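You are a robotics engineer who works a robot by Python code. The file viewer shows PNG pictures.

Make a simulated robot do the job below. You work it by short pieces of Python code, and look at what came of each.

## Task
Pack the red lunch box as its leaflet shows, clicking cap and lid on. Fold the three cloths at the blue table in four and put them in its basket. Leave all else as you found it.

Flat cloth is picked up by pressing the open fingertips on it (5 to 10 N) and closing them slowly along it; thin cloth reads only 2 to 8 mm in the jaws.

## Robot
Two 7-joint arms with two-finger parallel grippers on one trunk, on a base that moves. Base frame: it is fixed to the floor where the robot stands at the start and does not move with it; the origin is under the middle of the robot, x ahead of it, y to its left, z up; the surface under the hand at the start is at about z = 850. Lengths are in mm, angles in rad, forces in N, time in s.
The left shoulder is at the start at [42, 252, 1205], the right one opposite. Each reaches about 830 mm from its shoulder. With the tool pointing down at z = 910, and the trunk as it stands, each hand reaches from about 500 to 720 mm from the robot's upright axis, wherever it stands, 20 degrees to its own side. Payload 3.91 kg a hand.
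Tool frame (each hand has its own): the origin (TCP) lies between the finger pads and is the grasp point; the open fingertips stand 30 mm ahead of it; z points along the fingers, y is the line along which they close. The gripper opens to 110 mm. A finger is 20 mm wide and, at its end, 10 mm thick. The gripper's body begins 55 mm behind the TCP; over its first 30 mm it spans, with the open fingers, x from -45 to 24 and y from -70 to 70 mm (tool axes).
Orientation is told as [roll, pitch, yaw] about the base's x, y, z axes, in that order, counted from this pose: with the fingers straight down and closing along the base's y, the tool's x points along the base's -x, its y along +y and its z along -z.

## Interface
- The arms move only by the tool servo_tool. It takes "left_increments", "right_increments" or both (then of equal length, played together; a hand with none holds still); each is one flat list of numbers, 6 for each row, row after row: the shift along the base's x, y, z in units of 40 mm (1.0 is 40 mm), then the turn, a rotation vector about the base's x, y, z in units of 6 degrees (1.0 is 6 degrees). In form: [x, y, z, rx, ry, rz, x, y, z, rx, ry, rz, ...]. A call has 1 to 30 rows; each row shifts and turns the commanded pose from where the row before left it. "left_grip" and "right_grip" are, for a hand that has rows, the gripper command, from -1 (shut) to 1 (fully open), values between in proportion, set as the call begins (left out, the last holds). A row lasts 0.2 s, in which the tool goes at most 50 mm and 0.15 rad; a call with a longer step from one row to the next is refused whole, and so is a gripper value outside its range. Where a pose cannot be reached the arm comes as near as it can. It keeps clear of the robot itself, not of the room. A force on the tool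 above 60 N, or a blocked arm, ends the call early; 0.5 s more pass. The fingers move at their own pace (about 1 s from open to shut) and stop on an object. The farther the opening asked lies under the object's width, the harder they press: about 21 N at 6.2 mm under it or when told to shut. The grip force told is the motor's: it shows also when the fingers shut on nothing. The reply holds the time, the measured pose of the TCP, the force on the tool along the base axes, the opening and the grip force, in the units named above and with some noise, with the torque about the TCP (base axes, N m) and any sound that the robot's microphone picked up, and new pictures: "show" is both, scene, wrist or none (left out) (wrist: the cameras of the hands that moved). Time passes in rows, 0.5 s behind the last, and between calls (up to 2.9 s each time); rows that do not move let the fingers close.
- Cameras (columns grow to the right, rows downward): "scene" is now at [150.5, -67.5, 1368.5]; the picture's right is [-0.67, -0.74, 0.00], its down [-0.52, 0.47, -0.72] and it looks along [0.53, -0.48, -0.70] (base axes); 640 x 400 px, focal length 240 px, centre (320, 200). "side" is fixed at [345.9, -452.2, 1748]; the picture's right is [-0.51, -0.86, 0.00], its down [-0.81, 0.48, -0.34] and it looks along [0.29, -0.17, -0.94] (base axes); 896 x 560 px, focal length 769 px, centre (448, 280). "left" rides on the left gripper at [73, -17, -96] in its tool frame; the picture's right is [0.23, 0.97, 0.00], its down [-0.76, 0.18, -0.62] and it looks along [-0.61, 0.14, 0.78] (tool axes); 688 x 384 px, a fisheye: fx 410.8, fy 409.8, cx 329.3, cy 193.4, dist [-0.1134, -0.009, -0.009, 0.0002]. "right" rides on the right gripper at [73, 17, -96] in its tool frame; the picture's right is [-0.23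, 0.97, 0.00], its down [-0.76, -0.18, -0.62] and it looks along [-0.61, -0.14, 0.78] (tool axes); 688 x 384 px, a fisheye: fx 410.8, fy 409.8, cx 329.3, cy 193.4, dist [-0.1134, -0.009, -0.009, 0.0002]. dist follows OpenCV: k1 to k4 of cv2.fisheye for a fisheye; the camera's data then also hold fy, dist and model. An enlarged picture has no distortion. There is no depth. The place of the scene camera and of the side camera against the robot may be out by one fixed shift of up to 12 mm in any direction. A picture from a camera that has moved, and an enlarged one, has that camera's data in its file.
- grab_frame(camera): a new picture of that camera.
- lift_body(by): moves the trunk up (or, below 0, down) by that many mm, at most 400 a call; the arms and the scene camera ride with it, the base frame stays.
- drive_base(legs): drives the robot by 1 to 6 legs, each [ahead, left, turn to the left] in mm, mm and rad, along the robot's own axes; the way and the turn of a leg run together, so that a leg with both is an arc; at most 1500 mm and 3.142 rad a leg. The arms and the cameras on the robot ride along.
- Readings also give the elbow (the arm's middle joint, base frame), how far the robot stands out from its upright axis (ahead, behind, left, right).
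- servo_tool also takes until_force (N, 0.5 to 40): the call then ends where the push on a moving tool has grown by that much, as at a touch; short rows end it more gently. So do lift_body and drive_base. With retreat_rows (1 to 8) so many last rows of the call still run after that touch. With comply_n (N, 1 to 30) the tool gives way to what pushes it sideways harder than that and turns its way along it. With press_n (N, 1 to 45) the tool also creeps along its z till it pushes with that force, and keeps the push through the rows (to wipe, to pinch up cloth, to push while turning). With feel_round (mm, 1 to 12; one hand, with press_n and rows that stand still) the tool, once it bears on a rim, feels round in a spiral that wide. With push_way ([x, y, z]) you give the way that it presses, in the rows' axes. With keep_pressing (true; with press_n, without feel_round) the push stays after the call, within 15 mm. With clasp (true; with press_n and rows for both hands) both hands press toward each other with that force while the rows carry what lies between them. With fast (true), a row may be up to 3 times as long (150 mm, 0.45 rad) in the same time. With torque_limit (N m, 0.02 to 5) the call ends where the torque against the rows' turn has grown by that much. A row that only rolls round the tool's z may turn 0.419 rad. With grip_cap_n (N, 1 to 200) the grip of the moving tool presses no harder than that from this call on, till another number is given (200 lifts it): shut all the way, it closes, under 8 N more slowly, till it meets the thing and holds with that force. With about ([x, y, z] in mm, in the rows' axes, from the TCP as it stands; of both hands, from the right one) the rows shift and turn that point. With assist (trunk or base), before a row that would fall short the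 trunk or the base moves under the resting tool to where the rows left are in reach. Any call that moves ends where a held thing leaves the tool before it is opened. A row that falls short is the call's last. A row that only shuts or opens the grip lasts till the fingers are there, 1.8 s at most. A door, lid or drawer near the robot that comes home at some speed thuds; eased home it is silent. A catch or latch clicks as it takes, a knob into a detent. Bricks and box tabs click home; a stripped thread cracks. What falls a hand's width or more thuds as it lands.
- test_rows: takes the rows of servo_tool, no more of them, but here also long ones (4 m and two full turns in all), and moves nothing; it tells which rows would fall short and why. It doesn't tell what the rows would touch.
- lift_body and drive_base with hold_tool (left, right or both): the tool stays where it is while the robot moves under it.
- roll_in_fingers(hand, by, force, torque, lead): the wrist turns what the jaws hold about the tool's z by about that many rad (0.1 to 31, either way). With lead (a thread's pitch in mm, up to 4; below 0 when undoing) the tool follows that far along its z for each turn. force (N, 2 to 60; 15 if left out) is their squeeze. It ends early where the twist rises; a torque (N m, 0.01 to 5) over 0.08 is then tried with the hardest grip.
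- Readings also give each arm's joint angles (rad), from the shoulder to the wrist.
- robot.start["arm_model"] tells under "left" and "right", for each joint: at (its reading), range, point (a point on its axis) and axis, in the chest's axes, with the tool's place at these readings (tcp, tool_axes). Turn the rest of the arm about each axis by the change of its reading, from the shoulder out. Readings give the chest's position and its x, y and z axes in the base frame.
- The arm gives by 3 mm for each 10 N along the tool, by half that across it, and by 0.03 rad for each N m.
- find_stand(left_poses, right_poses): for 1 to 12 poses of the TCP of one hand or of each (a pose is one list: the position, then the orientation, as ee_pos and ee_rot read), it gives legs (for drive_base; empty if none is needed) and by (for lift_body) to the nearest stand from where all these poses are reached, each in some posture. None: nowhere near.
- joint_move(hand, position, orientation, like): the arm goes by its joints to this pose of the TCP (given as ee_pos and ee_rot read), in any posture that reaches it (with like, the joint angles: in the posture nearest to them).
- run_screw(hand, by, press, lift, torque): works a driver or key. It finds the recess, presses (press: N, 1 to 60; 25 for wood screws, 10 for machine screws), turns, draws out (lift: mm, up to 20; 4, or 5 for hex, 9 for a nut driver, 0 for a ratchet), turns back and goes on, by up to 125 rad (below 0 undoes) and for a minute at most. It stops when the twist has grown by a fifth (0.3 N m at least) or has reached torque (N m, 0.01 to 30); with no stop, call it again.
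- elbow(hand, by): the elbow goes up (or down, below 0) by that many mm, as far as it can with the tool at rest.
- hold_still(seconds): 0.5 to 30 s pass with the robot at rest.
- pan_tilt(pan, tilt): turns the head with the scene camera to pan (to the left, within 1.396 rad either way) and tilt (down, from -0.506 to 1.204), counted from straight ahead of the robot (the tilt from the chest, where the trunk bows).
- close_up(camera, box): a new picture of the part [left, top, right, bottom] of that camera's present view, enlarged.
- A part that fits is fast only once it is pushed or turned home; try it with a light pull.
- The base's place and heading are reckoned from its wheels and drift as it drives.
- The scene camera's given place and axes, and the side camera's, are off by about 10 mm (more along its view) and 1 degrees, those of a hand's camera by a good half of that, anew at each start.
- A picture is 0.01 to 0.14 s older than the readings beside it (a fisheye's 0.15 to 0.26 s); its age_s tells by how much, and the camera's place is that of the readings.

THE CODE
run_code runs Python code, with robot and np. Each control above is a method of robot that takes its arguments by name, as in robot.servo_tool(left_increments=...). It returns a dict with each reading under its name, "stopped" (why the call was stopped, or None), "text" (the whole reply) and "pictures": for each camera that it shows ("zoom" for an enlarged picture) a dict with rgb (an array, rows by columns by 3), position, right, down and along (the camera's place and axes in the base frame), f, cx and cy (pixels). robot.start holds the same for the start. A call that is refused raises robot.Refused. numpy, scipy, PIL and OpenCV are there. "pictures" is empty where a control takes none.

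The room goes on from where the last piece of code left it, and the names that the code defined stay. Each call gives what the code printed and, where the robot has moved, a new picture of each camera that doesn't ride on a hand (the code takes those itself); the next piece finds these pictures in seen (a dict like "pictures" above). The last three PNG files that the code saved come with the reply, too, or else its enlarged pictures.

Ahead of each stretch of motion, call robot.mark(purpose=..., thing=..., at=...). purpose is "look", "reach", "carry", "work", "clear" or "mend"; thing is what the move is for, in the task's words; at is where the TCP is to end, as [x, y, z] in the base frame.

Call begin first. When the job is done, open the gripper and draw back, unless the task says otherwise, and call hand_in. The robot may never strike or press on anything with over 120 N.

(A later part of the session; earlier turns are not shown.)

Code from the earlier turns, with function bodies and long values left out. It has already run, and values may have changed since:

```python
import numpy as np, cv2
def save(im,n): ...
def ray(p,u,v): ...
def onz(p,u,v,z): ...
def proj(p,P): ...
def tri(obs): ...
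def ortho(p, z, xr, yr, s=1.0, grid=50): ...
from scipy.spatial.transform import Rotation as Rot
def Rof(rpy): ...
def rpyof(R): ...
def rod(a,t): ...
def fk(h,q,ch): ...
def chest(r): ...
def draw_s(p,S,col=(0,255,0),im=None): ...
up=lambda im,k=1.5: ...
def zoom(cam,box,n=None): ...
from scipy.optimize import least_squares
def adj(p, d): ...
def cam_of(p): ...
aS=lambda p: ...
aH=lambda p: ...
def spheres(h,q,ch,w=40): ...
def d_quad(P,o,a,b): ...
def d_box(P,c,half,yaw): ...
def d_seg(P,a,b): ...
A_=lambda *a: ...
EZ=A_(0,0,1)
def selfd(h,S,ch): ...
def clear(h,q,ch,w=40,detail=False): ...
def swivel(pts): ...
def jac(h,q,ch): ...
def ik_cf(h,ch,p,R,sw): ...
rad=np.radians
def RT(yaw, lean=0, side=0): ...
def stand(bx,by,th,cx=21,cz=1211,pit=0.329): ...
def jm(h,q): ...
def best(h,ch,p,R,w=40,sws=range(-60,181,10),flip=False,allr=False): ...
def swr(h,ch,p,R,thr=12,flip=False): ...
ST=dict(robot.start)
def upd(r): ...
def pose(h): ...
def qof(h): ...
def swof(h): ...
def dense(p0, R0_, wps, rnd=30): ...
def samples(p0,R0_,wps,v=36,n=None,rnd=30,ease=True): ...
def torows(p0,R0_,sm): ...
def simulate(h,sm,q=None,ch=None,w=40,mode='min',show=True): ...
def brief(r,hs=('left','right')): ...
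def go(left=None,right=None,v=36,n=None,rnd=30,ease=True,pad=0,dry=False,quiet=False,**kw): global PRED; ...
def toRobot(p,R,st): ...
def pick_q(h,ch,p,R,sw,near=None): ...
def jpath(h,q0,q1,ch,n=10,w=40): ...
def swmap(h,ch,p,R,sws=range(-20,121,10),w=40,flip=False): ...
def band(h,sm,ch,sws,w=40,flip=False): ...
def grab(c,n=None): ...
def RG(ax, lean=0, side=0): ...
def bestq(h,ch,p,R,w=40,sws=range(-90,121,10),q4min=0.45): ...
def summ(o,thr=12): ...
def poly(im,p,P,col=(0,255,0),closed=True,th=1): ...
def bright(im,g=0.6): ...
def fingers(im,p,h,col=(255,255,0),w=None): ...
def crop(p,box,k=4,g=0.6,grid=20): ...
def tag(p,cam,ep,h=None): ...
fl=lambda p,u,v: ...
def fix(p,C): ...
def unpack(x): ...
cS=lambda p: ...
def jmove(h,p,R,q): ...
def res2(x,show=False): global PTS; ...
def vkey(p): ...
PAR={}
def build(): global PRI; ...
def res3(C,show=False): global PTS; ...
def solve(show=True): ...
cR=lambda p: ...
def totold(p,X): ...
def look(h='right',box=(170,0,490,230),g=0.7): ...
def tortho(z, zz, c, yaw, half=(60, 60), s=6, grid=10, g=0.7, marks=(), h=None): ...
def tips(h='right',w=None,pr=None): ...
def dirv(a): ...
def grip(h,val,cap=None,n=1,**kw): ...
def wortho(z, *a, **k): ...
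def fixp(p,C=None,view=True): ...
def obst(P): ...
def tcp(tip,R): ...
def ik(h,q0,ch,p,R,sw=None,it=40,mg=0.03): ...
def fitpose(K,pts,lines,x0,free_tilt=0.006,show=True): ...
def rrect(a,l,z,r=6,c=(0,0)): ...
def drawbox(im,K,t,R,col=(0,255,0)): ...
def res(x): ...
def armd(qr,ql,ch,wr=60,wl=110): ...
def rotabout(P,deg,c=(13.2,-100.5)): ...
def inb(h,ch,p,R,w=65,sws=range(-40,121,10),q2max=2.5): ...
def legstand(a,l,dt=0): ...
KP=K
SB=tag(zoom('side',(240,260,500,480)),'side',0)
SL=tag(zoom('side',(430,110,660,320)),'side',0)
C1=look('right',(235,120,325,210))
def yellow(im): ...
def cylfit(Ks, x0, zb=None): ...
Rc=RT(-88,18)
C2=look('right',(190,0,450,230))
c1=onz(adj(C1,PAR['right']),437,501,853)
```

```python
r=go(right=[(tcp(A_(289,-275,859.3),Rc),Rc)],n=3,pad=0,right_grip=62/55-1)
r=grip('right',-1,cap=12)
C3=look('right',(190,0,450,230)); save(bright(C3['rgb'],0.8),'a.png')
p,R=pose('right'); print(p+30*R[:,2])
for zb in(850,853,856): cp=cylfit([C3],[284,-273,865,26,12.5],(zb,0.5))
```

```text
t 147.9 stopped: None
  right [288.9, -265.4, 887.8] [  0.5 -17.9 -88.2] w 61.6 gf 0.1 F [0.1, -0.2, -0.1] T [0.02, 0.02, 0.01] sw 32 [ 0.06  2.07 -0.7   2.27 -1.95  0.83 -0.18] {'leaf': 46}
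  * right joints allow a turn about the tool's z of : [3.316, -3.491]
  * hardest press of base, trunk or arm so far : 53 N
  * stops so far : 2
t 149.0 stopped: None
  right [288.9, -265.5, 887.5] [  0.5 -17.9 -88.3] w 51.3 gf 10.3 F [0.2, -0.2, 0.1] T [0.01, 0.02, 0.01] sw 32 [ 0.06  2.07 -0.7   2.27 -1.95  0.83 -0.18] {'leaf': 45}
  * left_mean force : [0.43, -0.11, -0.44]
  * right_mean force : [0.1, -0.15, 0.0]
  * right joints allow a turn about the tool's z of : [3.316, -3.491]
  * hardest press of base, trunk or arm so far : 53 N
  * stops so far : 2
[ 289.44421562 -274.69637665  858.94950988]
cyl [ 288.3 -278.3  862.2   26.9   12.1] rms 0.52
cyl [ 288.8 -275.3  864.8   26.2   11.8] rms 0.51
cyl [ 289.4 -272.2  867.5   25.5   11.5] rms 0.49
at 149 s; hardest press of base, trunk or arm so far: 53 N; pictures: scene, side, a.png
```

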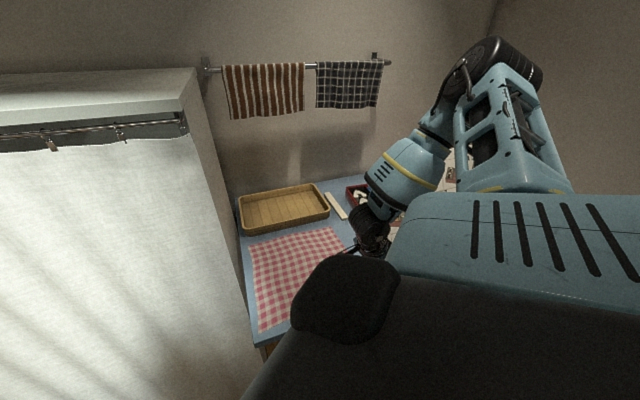

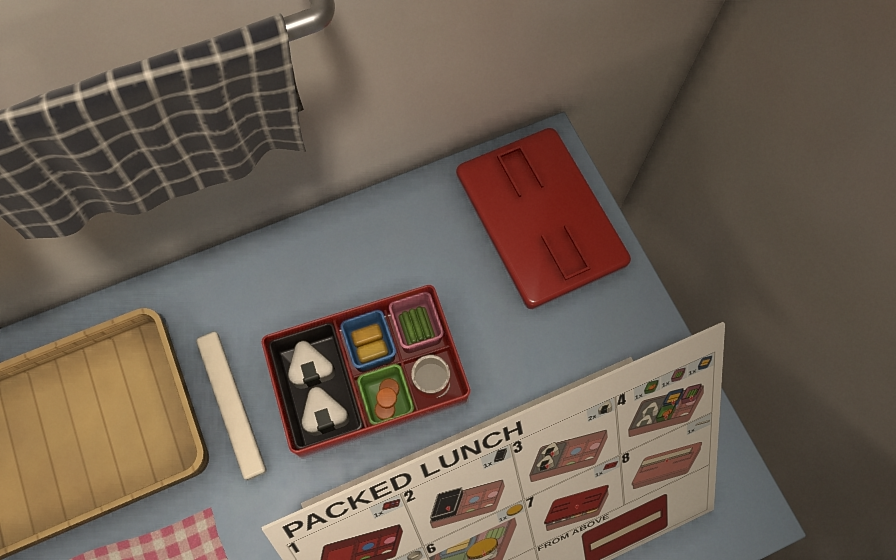

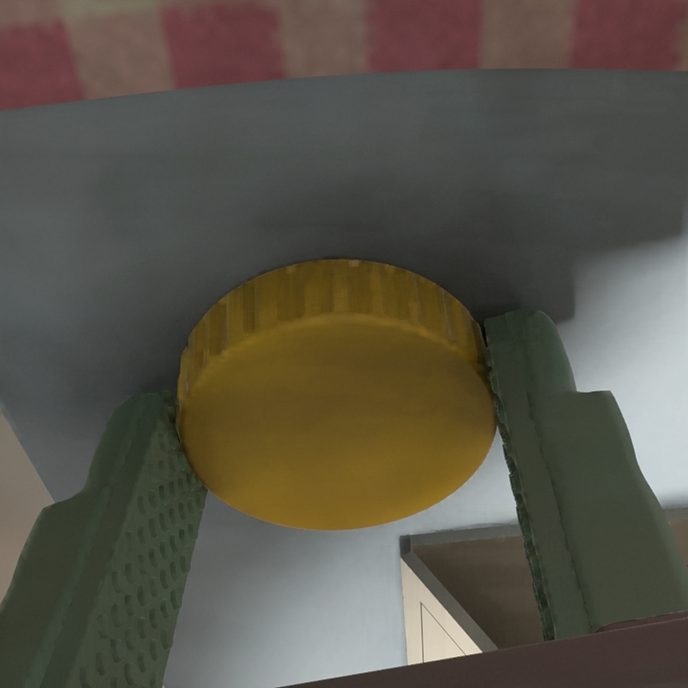

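```python
p,R=pose('right'); capoff=R.T@(A_(288.8,-275.3,864.8)-p); capax=R.T@EZ; Rgr=R.copy()
robot.mark(purpose='carry',thing='yellow cap',at=[537.,-534.,920.])
r=go(right=[(p+A_(0,8,40),R),(A_(346,-112,1000),R)],v=42,rnd=30)
x,y,t=ST['robot x, y, heading']; d=A_(11-x,-98-y,0); dl=rod(EZ,-t)@d; print(dl)
r=upd(robot.drive_base(legs=[[float(dl[0]),float(dl[1]),0]])); brief(r); print(ST['robot x, y, heading'])
Rp=rod(EZ,rad(-13.4))@Rgr
go(right=[(A_(563,-390,1006),rod(EZ,rad(-7))@Rgr),(A_(540,-520,975),Rp),(A_(537.5,-534,948),Rp)],v=38,rnd=35,dry=True)
```

```text
t 150.9 stopped: None
  right [346.3, -112.0, 1000.7] [  0.3 -18.1 -88.6] w 51.1 gf 10.7 F [0.1, -0.2, -0.2] T [0.03, 0.02, 0.01] sw 43 [-0.14  2.28  0.03  2.18 -1.37  1.11 -0.26] {}
  * right joints allow a turn about the tool's z of : [3.316, -2.793]
  * hardest press of base, trunk or arm so far : 53 N
  * stops so far : 2
[  67.30099128 -233.95176121    0.        ]
t 154.0 stopped: None
  left [225.3, 55.9, 1070.1] [  0.  -20.1 -40.4] w 109.9 gf 0.1 F [0.5, 0.0, -0.1] T [0.0, 0.06, -0.01] sw 101 [ 1.79  0.39 -1.31  2.45 -1.7   1.53 -2.41] {'self': 34}
  right [538.0, -269.9, 999.9] [  0.4 -18.1 -88.4] w 51.1 gf 10.2 F [0.3, 0.0, -0.3] T [0.0, 0.04, -0.01] sw 43 [-0.14  2.28  0.02  2.18 -1.37  1.11 -0.26] {'leaf': 61}
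  * hardest press of base, trunk or arm so far : 53 N
  * stops so far : 2
[17.9, -101.7, 0.608]
right
0 [ 541. -286. 1001.] ok sw 44 [-0.09  2.25 -0.04  2.17 -1.38  1.12 -0.29] {'leaf': 51}
1 [ 548. -319. 1002.] ok sw 45 [ 0.02  2.2  -0.17  2.16 -1.4   1.13 -0.35] {'leaf': 38}
2 [ 555. -352. 1004.] ok sw 45 [ 0.14  2.17 -0.3   2.13 -1.41  1.13 -0.42] {'leaf': 39}
3 [ 560. -385. 1004.] ok sw 45 [ 0.24  2.17 -0.44  2.1  -1.41  1.12 -0.49] {'leaf': 47}
4 [ 558. -417.  999.] ok sw 43 [ 0.32  2.17 -0.58  2.07 -1.42  1.08 -0.55] {'leaf': 51}
5 [ 552. -449.  992.] ok sw 40 [ 0.38  2.19 -0.71  2.06 -1.43  1.02 -0.59] {'leaf': 53}
6 [ 547. -482.  984.] ok sw 37 [ 0.42  2.2  -0.84  2.03 -1.42  0.97 -0.65] {'leaf': 55}
7 [ 542. -511.  973.] ok sw 35 [ 0.45  2.19 -0.94  1.99 -1.43  0.91 -0.7 ] {'leaf': 59}
8 [ 538. -529.  958.] ok sw 33 [ 0.45  2.17 -1.    1.96 -1.44  0.87 -0.71] {'leaf': 58}
9 [ 538. -534.  948.] ok sw 33 [ 0.44  2.15 -1.01  1.95 -1.46  0.85 -0.71] {'leaf': 50}
every row is in reach
at 154 s; hardest press of base, trunk or arm so far: 53 N; pictures: scene, side
```

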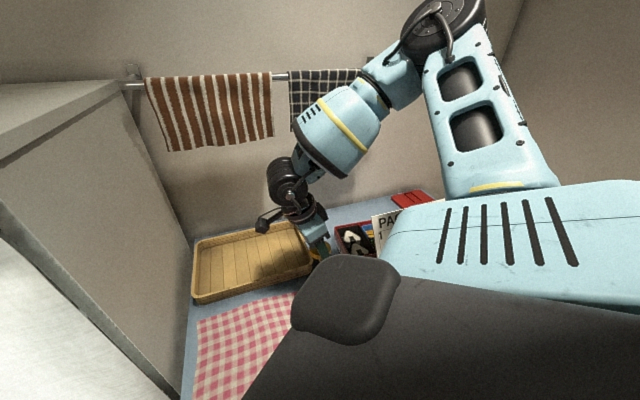

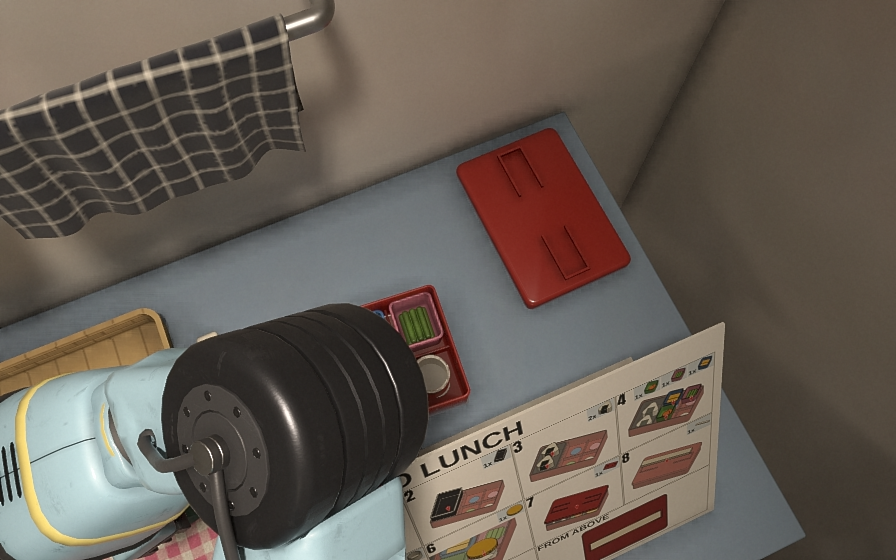

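```python
r=go(right=[(A_(566,-390,1006),rod(EZ,rad(-7))@Rgr),(A_(541,-520,985),Rp),(A_(537.5,-534,962),Rp)],v=38,rnd=35,pad=1)
K=look('right',(190,0,450,230)); save(bright(K['rgb'],0.6),'a.png')
K2=look('right',(120,0,540,300)); save(bright(K2['rgb'],0.6),'b.png')
```

```text
t 156.3 stopped: None
  right [537.3, -533.8, 962.3] [   0.6  -17.9 -101.5] w 51.1 gf 10.5 F [0.1, 0.1, -0.4] T [-0.02, 0.03, 0.01] sw 33 [ 0.45  2.19 -1.01  1.96 -1.43  0.85 -0.74] {'leaf': 61}
  * right joints allow a turn about the tool's z of : [4.538, -2.269]
  * hardest press of base, trunk or arm so far : 53 N
  * stops so far : 2
at 156 s; hardest press of base, trunk or arm so far: 53 N; pictures: scene, side, a.png, b.png
```

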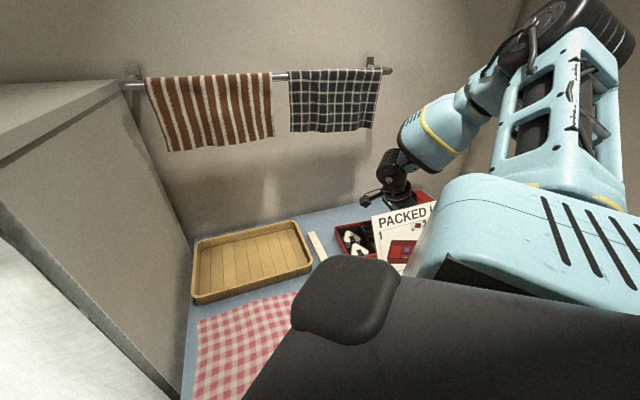

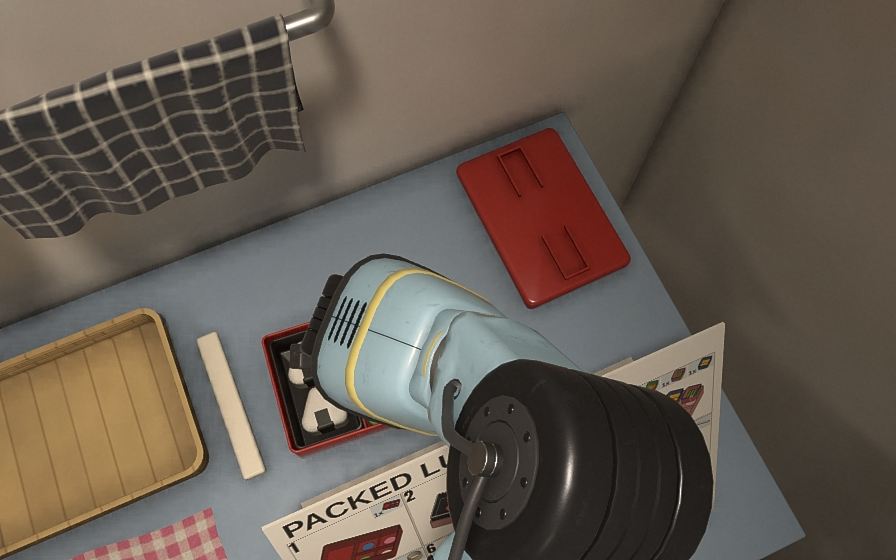

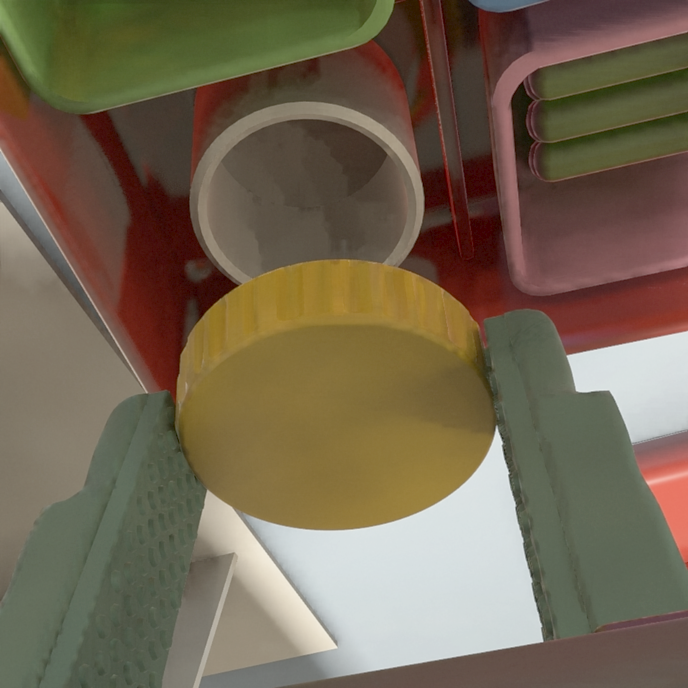

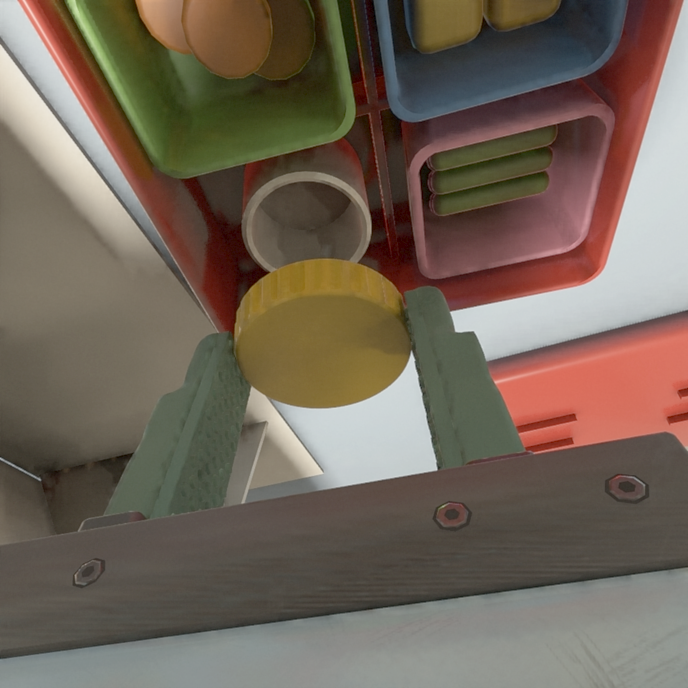

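```python
from scipy.ndimage import map_coordinates, gaussian_filter
def camof(K_): return adj(K_,PAR[K_['cam']]) if K_['cam'] in('left','right') else fixp(K_)
def snap(K_,P,T,rng=6,minG=4,sig=1.0,fn=None):
    # P: N x 3 points, T: tangents; returns index, image points, image normals
    p_=camof(K_); uv=proj(p_,P); t=proj(p_,P+0.5*T)-uv; t/=np.linalg.norm(t,axis=1)[:,None]; n=np.stack([t[:,1],-t[:,0]],1)
    im=K_['rgb'].astype(float); im=fn(im) if fn else im
    im=gaussian_filter(im,(sig,sig,0)); s=np.arange(-rng,rng+0.01,0.25); H_,W_=im.shape[:2]; out=[]
    for i in range(len(P)):
        q=uv[i]+s[:,None]*n[i]-0.5
        if q.min()<1 or q[:,0].max()>W_-2 or q[:,1].max()>H_-2: continue
        v=np.mean([np.stack([map_coordinates(im[...,c],[q[:,1]+k*t[i,1],q[:,0]+k*t[i,0]],order=1,mode='nearest') for c in range(im.shape[2])],1) for k in(-1.5,0,1.5)],0)
        g=np.linalg.norm(np.gradient(v,0.25,axis=0),axis=1); j=g.argmax()
        if g[j]>minG and 0<j<len(s)-1: out.append((i,*(uv[i]+s[j]*n[i]),*n[i]))
    o=np.array(out).reshape(-1,5); return o[:,0].astype(int),o[:,1:3],o[:,3:5]
def circ(c,r,th): return np.stack([c[0]+r*np.cos(th),c[1]+r*np.sin(th),0*th+c[2]],1),np.stack([-np.sin(th),np.cos(th),0*th],1)
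pk=camof(K)
rimK=[(191,207),(195,178),(215,143),(250,115),(305,101),(360,111),(400,140),(421,180),(424,205),(418,238),(400,265),(205,252),(235,283)]
def circfit(p_,uvs,z=None,r=None,x0=(536,-545,888,22.2)):
    def rs(x):
        e=[np.hypot(*(onz(p_,*uv,x[2])-x[:3])[:2])-x[3] for uv in uvs]
        return np.array(e+[(x[2]-z)*5 if z else (x[3]-r)*20])
    s=least_squares(rs,x0); return s.x,np.abs(s.fun).max()
for r_ in(21.8,22.2,22.6): print(circfit(pk,rimK,r=r_))
p,R=pose('right'); print('cap top centre',p+R@capoff, R@capax)
print('cap now',cylfit([K],[536,-543,939,26.2,12],(p[2]+(R@capoff)[2]-11.8,0.3)))
ps=camof(SB); rimS=[(553.5,290),(652,290),(602,241.5),(602,339),(568,255),(637,256),(568,325),(637,324)]
for z in(884,888): print('side',circfit(ps,rimS,z=z))
print('KP',[circfit(camof(KP),[(248,226),(375,220),(310,172),(312,279),(265,190),(357,187),(267,265),(357,262)],r=r_) for r_ in(21.8,22.2)])
```

```text
(array([ 535.72510561, -535.99619676,  889.79806902,   21.79998534]), np.float64(0.18614616168140685))
(array([ 534.91642931, -537.79328541,  887.04428334,   22.19998507]), np.float64(0.18956168703421739))
(array([ 534.107753  , -539.59037406,  884.29049766,   22.5999848 ]), np.float64(0.19297721255684763))
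cap top centre [ 534.98803573 -543.34638348  939.60944285] [-7.33872028e-04  1.16915016e-03  9.99999047e-01]
cyl [ 534.8 -543.4  938.8   26.5   11. ] rms 0.92
cap now [ 534.84638065 -543.35684568  938.83731489   26.52409134   11.00026366]
side (array([ 533.66786291, -542.26096582,  884.00000974,   22.50153945]), np.float64(0.22723077466800135))
side (array([ 532.83060886, -541.85310452,  888.00000969,   22.3988055 ]), np.float64(0.22619332066088305))
KP [(array([ 534.32947733, -538.98380165,  894.39902351,   21.79995253]), np.float64(0.33001562396035666)), (array([ 533.46997429, -540.89636135,  891.64319874,   22.19995166]), np.float64(0.3360709543940317))]
at 156 s; hardest press of base, trunk or arm so far: 53 N; pictures: none, as the robot has not moved
```

```python
def red(im): return np.stack([(im[...,0]-0.5*(im[...,1]+im[...,2]))*1.0],-1)
def seg(a,b,n=14):
    a=A_(*a);b=A_(*b);d=(b-a)/np.linalg.norm(b-a); return a+np.linspace(0,1,n)[:,None]*(b-a),np.tile(d,(n,1))
def edgefit(K_,segs,t0,yaw0,free=(1,1,1,1),rng=(10,5,3),tilt=0.004,fn=red,show=True,zs=15):
    P=np.vstack([s[0] for s in segs]);T=np.vstack([s[1] for s in segs]); x=np.array([*t0,yaw0,0,0],float); x0=x.copy(); p_=camof(K_)
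    def TT(x): return np.array(x[:3]),Rot.from_rotvec([x[4],x[5],0]).as_matrix()@rod(EZ,rad(x[3]))
    for g in rng:
        t,R=TT(x); i,uv,n=snap(K_,P@R.T+t,T@R.T,rng=g,fn=fn,minG=2)
        def rs(x):
            t,R=TT(x); e=((proj(p_,P[i]@R.T+t)-uv)*n).sum(1)/0.7
            return np.r_[e,x[4]/tilt,x[5]/tilt,(x[2]-x0[2])/zs]
        s=least_squares(rs,x,loss='soft_l1',x_scale=[1,1,1,1,.01,.01]); x=s.x
    if show: print('edgefit',x[:4].round(1),'tilt',np.degrees(x[4:]).round(2),'n',len(i),'/',len(P),'med',np.median(np.abs(s.fun[:-3])*0.7).round(2))
    return TT(x)+(x[3],uv)
HA,HL,HZ=70.7,104.5,49.5
sN=seg((-HA,-90,HZ),(-HA,90,HZ),24);sF=seg((HA,-90,HZ),(HA,90,HZ),24);sR=seg((-58,-HL,HZ),(58,-HL,HZ),16);sL=seg((-58,HL,HZ),(58,HL,HZ),16)
tS,RS,yS,uv=edgefit(SB,[sF,sR,sL],(576.6,-480.2,851),-11.7,zs=5)
im=bright(SB['rgb'],0.7).copy()
for u in uv: cv2.circle(im,(int(u[0]),int(u[1])),2,(0,255,0),-1)
poly(im,camof(SB),np.array(rrect(HA,HL,HZ,8))@RS.T+tS,(255,255,0)); save(im,'a.png')
x,_=circfit(ps,rimS,z=tS[2]+33); potB=RS.T@(x[:3]-tS); print('pot in box',potB,x[3])
tK,RK,yK,uv=edgefit(K2,[sN,sF,seg((10,-HL,HZ),(58,-HL,HZ),12)],(578,-474,853),-12.5,rng=(16,6,3))
im=bright(K2['rgb'],0.7).copy()
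for u in uv: cv2.circle(im,(int(u[0]),int(u[1])),2,(0,255,0),-1)
poly(im,camof(K2),np.array(rrect(HA,HL,HZ,8))@RK.T+tK,(255,255,0)); save(im,'b.png')
print('pot told',tK+RK@potB)
```

```text
edgefit [ 574.3 -480.   857.   -11.8] tilt [0.1 0. ] n 56 / 56 med 0.01
pot in box [-28.39883891 -68.82530528  33.10063477] 22.347222224197406
edgefit [ 578.6 -476.8  853.7  -12.6] tilt [ 0.49 -0.22] n 32 / 60 med 0.22
pot told [ 535.71016986 -538.09778755  886.06028559]
at 156 s; hardest press of base, trunk or arm so far: 53 N; pictures: a.png, b.png
```

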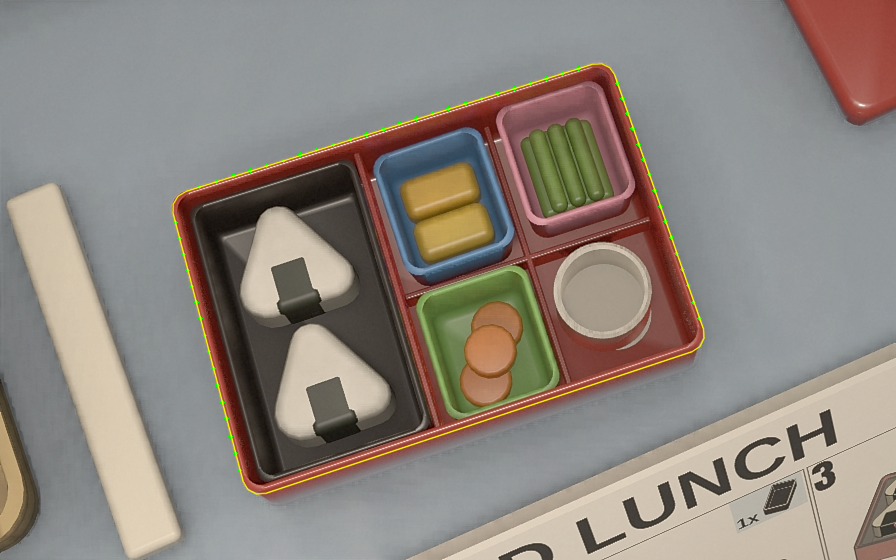

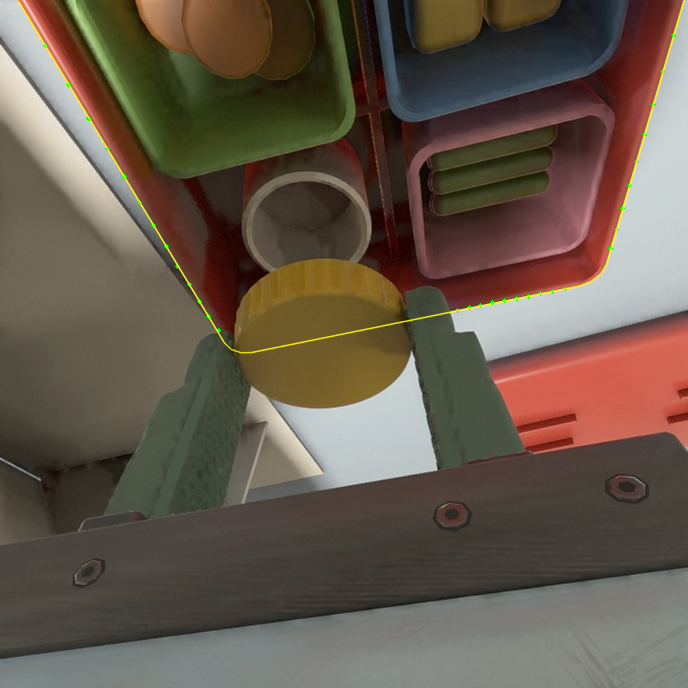

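```python
p,R=pose('right')
r=go(right=[(p+A_(0.4,5.5,-18),R),(p+A_(0.4,5.5,-35),R)],n=4,pad=1,rnd=10)
K=look('right',(190,0,450,230)); im=bright(K['rgb'],0.6).copy(); save(im,'a.png')
p,R=pose('right'); cc=p+R@capoff; print(cc)
th=np.linspace(0,2*np.pi,60)
poly(im,camof(K),circ(A_(cc[0],cc[1],886.5),22.2,th)[0],(0,255,0));poly(im,camof(K),circ(A_(cc[0],cc[1],856.5),22.2,th)[0],(0,255,255)); save(im,'b.png')
```

```text
t 157.5 stopped: None
  right [537.5, -528.2, 926.7] [   0.6  -18.  -101.4] w 51.1 gf 10.2 F [0.2, -0.1, -0.4] T [0.01, 0.02, 0.0] sw 33 [ 0.39  2.1  -0.99  1.94 -1.52  0.82 -0.65] {'leaf': 34}
  * right joints allow a turn about the tool's z of : [3.665, -2.269]
  * hardest press of base, trunk or arm so far : 53 N
  * stops so far : 2
[ 535.18860674 -537.79315507  904.02911919]
at 158 s; hardest press of base, trunk or arm so far: 53 N; pictures: scene, side, a.png, b.png
```

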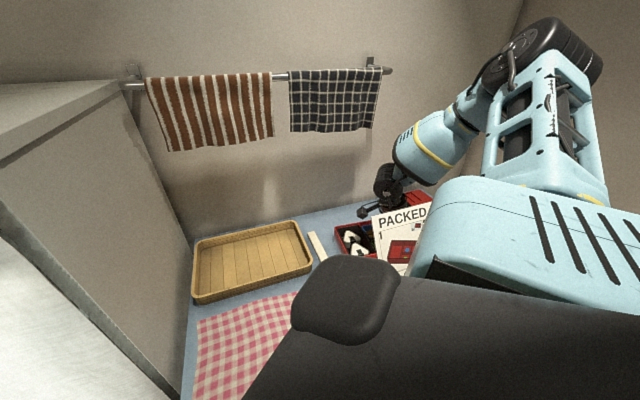

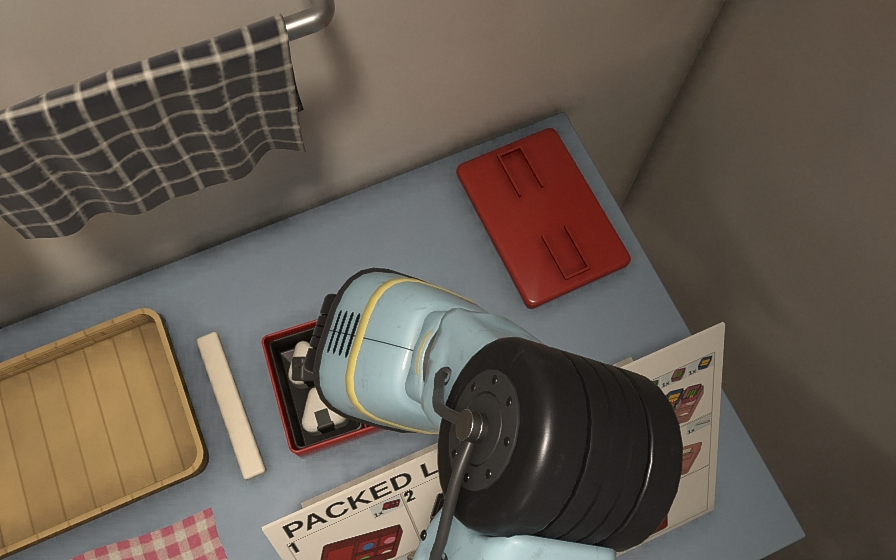

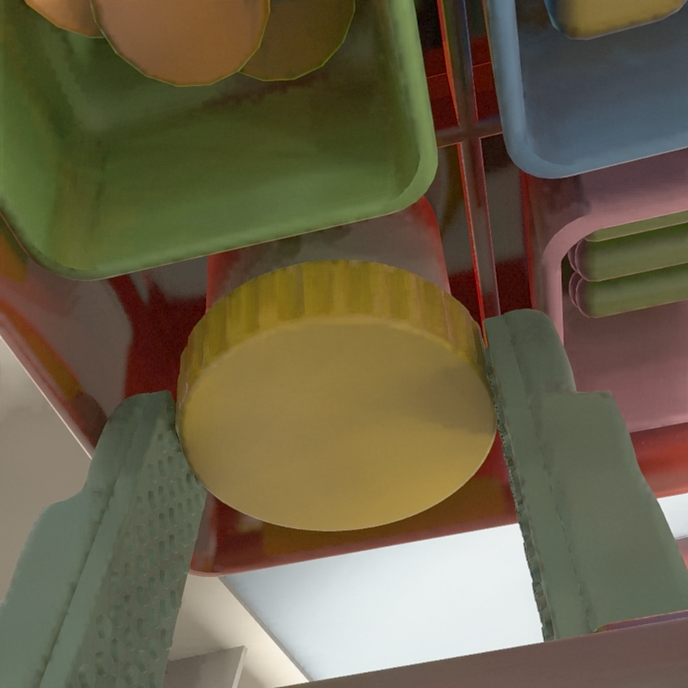

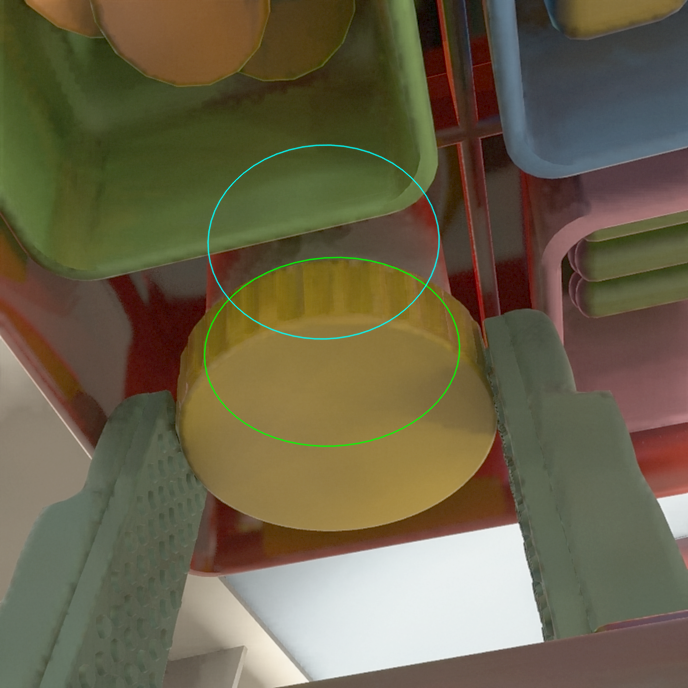

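```python
p,R=pose('right')
r=go(right=[(p+A_(-0.1,-0.7,-4),R),(p+A_(-0.1,-0.7,-17),R)],n=7,ease=False,rnd=2,until_force=5)
print([ (k,v) for k,v in r.items() if 'sound' in k or 'heard' in k]); 
K=look('right',(190,0,450,230)); im=bright(K['rgb'],0.6).copy(); save(im,'a.png')
p,R=pose('right'); cc=p+R@capoff; print(cc)
```

```text
t 159.6 stopped: stopped in row 7 (right hand): the force on the tool changed by as much as was asked; the commanded pose now lies on the row's line, as far along as the tool got
  right [537.4, -528.3, 914.6] [   0.7  -18.2 -102. ] w 51.1 gf 13.1 F [0.7, 0.4, 2.6] T [-0.02, 0.03, 0.0] sw 33 [ 0.37  2.07 -0.99  1.93 -1.55  0.82 -0.61] {'leaf': 26}
  * right joints allow a turn about the tool's z of : [3.665, -2.269]
  * hardest press of base, trunk or arm so far : 53 N
  * stops so far : 2
  * stopped in row 7 (right hand) : the force on the tool changed by as much as was asked; the commanded pose now lies on the row's line, as far along as the tool got
[]
[ 535.02678055 -537.94648012  891.95815267]
at 160 s; hardest press of base, trunk or arm so far: 53 N; pictures: scene, side, a.png
```

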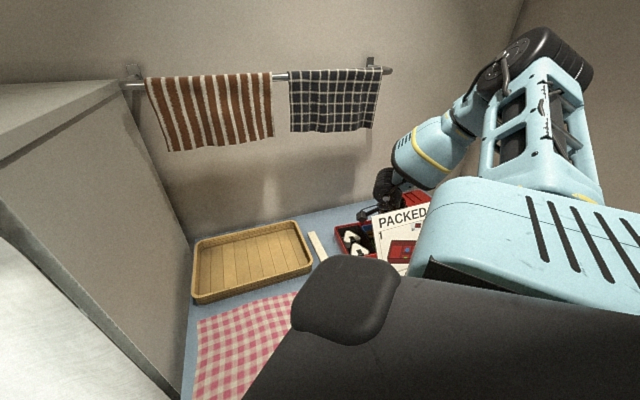

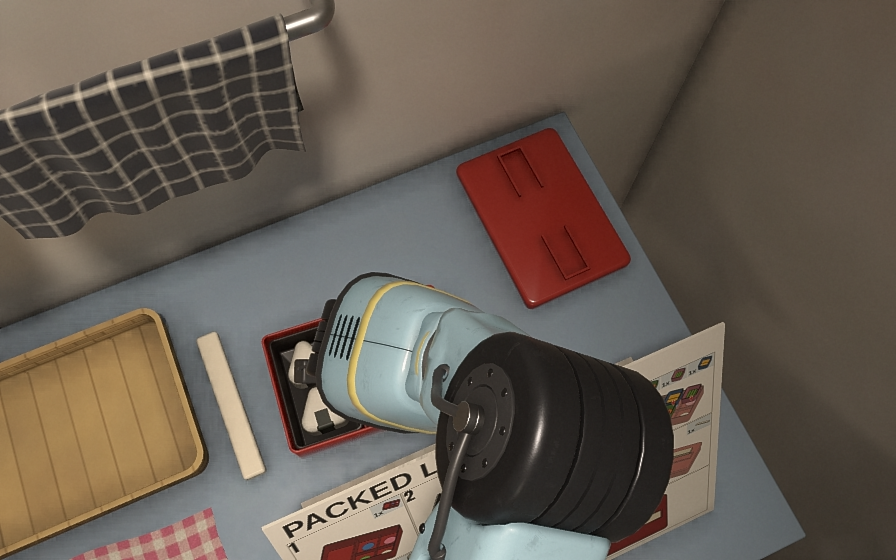

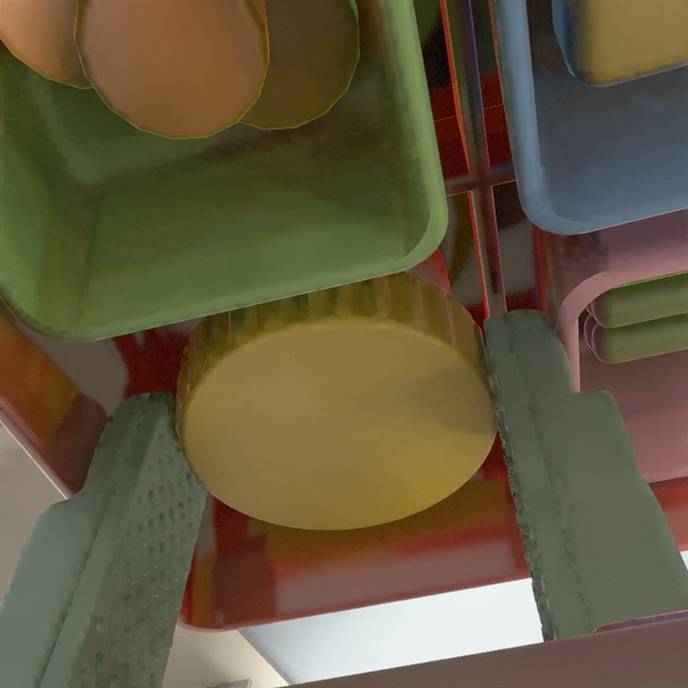

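```python
p,R=pose('right')
robot.mark(purpose='work',thing='yellow cap',at=[float(x) for x in p+A_(0,0,-4)])
r=go(right=[(p+A_(0,0,-10),R)],n=5,ease=False,until_force=28,right_grip=-1,grip_cap_n=200)
print(r['text'][:300]); print([ (k,v) for k,v in r.items() if k not in ST or 'sound' in k or 'hear' in k]); 
K=look('right',(190,0,450,230)); im=bright(K['rgb'],0.6).copy(); save(im,'a.png')
p,R=pose('right'); cc=p+R@capoff; print(cc)
```

```text
t 160.8 stopped: None
  right [537.6, -527.6, 912.8] [   0.7  -18.3 -101.9] w 50.8 gf 20.5 F [-0.5, 1.4, 20.2] T [-0.15, 0.12, -0.01] sw 33 [ 0.36  2.06 -0.98  1.92 -1.55  0.82 -0.61] {'leaf': 25}
  * right joints allow a turn about the tool's z of : [3.491, -2.269]
  * heard : snap
  * hardest press of base, trunk or arm so far : 53 N
  * stops so far : 2
clock: 160.8
left_ee_pos: [223.8, 57.3, 1070.0]
left_ee_rot: [0.0, -0.353, -0.705]
left_wrist_force: [0.4, 0.2, 0.1]
left_wrist_torque: [-0.02, 0.06, -0.02]
left_width: 109.9
left_gripper_force: 0.0
left_joint angles: [1.787, 0.389, -1.306, 2.454, -1.7, 1.531, -2.41]
left_elbow: [111.8, 392.0, 1178.
[('heard', 'snap')]
[ 535.24142129 -537.27335994  890.16809301]
at 161 s; hardest press of base, trunk or arm so far: 53 N; pictures: scene, side, a.png
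```

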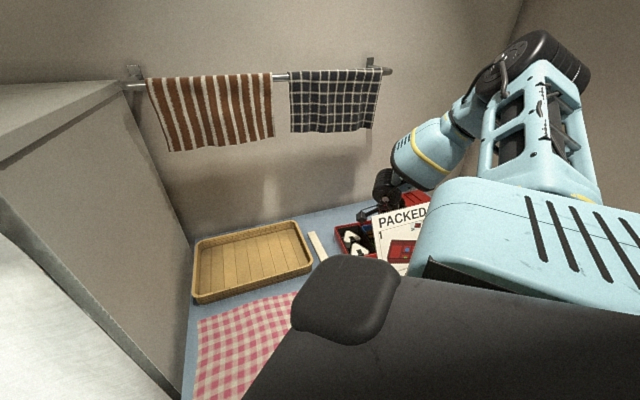

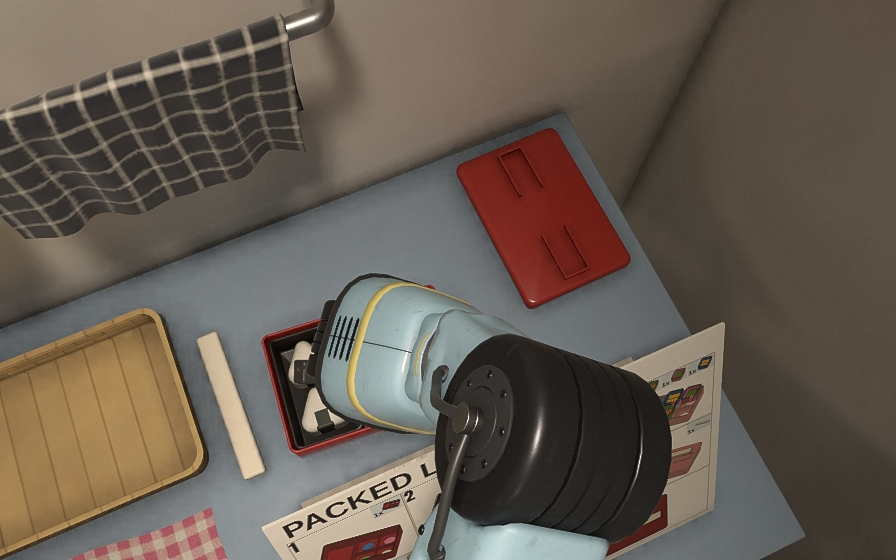

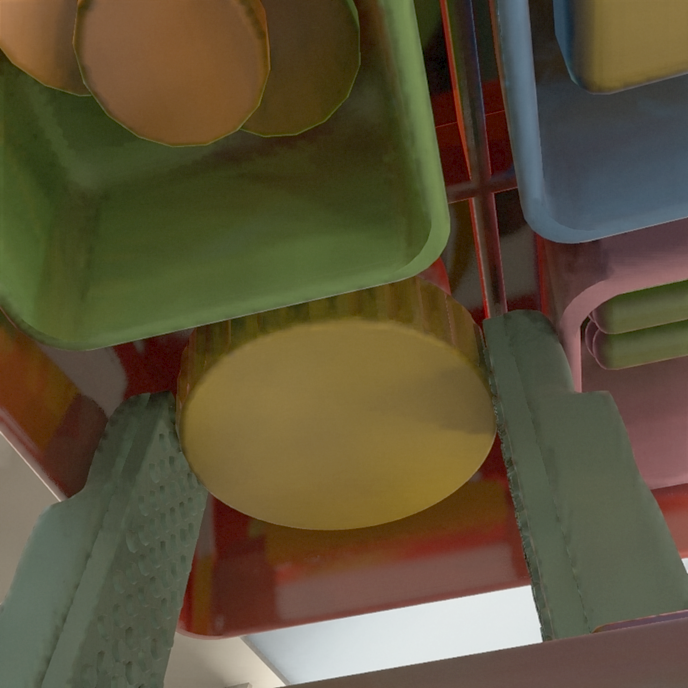

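```python
pl=camof(SL)
# lid outline fit (top outer edge) and ribs
for z in(868,873):
    print(z,[ (n,onz(pl,*uv,z).round(1)[:2].tolist()) for n,uv in dict(nL=(440,336),nR=(502,308),nLend=(503,446),nRend=(569,418),fL=(381,228),fR=(443,201),fLend=(321,120),fRend=(385,95)).items()])
save(cv2.resize(bright(SL['rgb'],0.6)[270:500,400:620],None,fx=4,fy=4,interpolation=cv2.INTER_CUBIC),'a.png')
save(tortho(SL,868,(646,-768),-5,half=(130,90),s=4),'b.png')
ch=chest(ST)
for yw,ln,sd in[(-5,15,0),(-5,10,0),(-5,5,0),(-5,0,0),(-5,-10,0),(175,0,0),(175,-10,0),(175,10,0)]:
    R=RT(yw,ln,sd); print(yw,ln,sd,[(c.round(),s) for c,s,q in inb('right',ch,tcp(A_(605,-769,869),R),R,w=45)])
    R=RT(yw-96.7,ln,sd); print('    place',[(c.round(),s) for c,s,q in inb('right',ch,tcp(A_(587,-438,910),R),R,w=45)])
```

```text
868 [('nL', [619.8, -753.5]), ('nR', [617.2, -786.8]), ('nLend', [558.4, -748.7]), ('nRend', [554.6, -783.0]), ('fL', [681.9, -759.5]), ('fR', [679.0, -793.2]), ('fLend', [746.6, -765.4]), ('fRend', [742.6, -800.1])]
873 [('nL', [618.3, -751.8]), ('nR', [615.7, -784.9]), ('nLend', [557.3, -747.1]), ('nRend', [553.4, -781.2]), ('fL', [680.0, -757.8]), ('fR', [677.2, -791.3]), ('fLend', [744.4, -763.6]), ('fRend', [740.5, -798.1])]
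-5 15 0 [(np.float64(43.0), -40), (np.float64(42.0), -30), (np.float64(38.0), -20), (np.float64(34.0), -10), (np.float64(28.0), 0), (np.float64(22.0), 10), (np.float64(14.0), 20), (np.float64(6.0), 30), (np.float64(-3.0), 40), (np.float64(-12.0), 50), (np.float64(-21.0), 60), (np.float64(-29.0), 70), (np.float64(-38.0), 80), (np.float64(-43.0), 90), (np.float64(-48.0), 100), (np.float64(-46.0), 110), (np.float64(-38.0), 120)]
    place [(np.float64(75.0), 10), (np.float64(74.0), 20), (np.float64(73.0), 30), (np.float64(67.0), 40), (np.float64(59.0), 50), (np.float64(52.0), 60), (np.float64(37.0), 70), (np.float64(19.0), 80), (np.float64(-7.0), 90), (np.float64(-34.0), 100)]
-5 10 0 [(np.float64(30.0), -40), (np.float64(39.0), -30), (np.float64(46.0), -20), (np.float64(42.0), -10), (np.float64(37.0), 0), (np.float64(31.0), 10), (np.float64(24.0), 20), (np.float64(17.0), 30), (np.float64(8.0), 40), (np.float64(-2.0), 50), (np.float64(-12.0), 60), (np.float64(-22.0), 70), (np.float64(-32.0), 80), (np.float64(-38.0), 90), (np.float64(-36.0), 100), (np.float64(-32.0), 110), (np.float64(-39.0), 120)]
    place [(np.float64(77.0), 10), (np.float64(75.0), 20), (np.float64(74.0), 30), (np.float64(66.0), 40), (np.float64(57.0), 50), (np.float64(49.0), 60), (np.float64(35.0), 70), (np.float64(17.0), 80), (np.float64(-6.0), 90), (np.float64(-33.0), 100)]
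-5 5 0 [(np.float64(15.0), -30), (np.float64(21.0), -20), (np.float64(27.0), -10), (np.float64(31.0), 0), (np.float64(33.0), 10), (np.float64(27.0), 20), (np.float64(21.0), 30), (np.float64(14.0), 40), (np.float64(-10.0), 70), (np.float64(-20.0), 80), (np.float64(-28.0), 90), (np.float64(-34.0), 100), (np.float64(-30.0), 110)]
    place [(np.float64(87.0), 0), (np.float64(81.0), 10), (np.float64(78.0), 20), (np.float64(74.0), 30), (np.float64(64.0), 40), (np.float64(55.0), 50), (np.float64(46.0), 60), (np.float64(32.0), 70), (np.float64(14.0), 80), (np.float64(-9.0), 90), (np.float64(-36.0), 100), (np.float64(-32.0), 110)]
-5 0 0 []
    place [(np.float64(84.0), 0), (np.float64(84.0), 10), (np.float64(79.0), 20), (np.float64(73.0), 30), (np.float64(63.0), 40), (np.float64(53.0), 50), (np.float64(43.0), 60), (np.float64(28.0), 70), (np.float64(11.0), 80), (np.float64(-13.0), 90), (np.float64(-32.0), 100), (np.float64(-40.0), 110)]
-5 -10 0 []
    place [(np.float64(79.0), -10), (np.float64(82.0), 0), (np.float64(81.0), 10), (np.float64(72.0), 20), (np.float64(62.0), 30), (np.float64(53.0), 40), (np.float64(44.0), 50), (np.float64(33.0), 60), (np.float64(18.0), 70), (np.float64(0.0), 80), (np.float64(-21.0), 90), (np.float64(-45.0), 100), (np.float64(-40.0), 110), (np.float64(-40.0), 120)]
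175 0 0 []
    place [(np.float64(84.0), 0), (np.float64(84.0), 10), (np.float64(79.0), 20), (np.float64(73.0), 30), (np.float64(63.0), 40), (np.float64(53.0), 50), (np.float64(43.0), 60), (np.float64(28.0), 70), (np.float64(11.0), 80), (np.float64(-13.0), 90), (np.float64(-32.0), 100), (np.float64(-40.0), 110)]
175 -10 0 [(np.float64(30.0), -40), (np.float64(39.0), -30), (np.float64(46.0), -20), (np.float64(42.0), -10), (np.float64(37.0), 0), (np.float64(31.0), 10), (np.float64(24.0), 20), (np.float64(17.0), 30), (np.float64(8.0), 40), (np.float64(-2.0), 50), (np.float64(-12.0), 60), (np.float64(-22.0), 70), (np.float64(-32.0), 80), (np.float64(-38.0), 90), (np.float64(-36.0), 100), (np.float64(-32.0), 110), (np.float64(-39.0), 120)]
    place [(np.float64(77.0), 10), (np.float64(75.0), 20), (np.float64(74.0), 30), (np.float64(66.0), 40), (np.float64(57.0), 50), (np.float64(49.0), 60), (np.float64(35.0), 70), (np.float64(17.0), 80), (np.float64(-6.0), 90), (np.float64(-33.0), 100)]
175 10 0 []
    place [(np.float64(79.0), -10), (np.float64(82.0), 0), (np.float64(81.0), 10), (np.float64(72.0), 20), (np.float64(62.0), 30), (np.float64(53.0), 40), (np.float64(44.0), 50), (np.float64(33.0), 60), (np.float64(18.0), 70), (np.float64(0.0), 80), (np.float64(-21.0), 90), (np.float64(-45.0), 100), (np.float64(-40.0), 110), (np.float64(-40.0), 120)]
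at 161 s; hardest press of base, trunk or arm so far: 53 N; pictures: a.png, b.png
```

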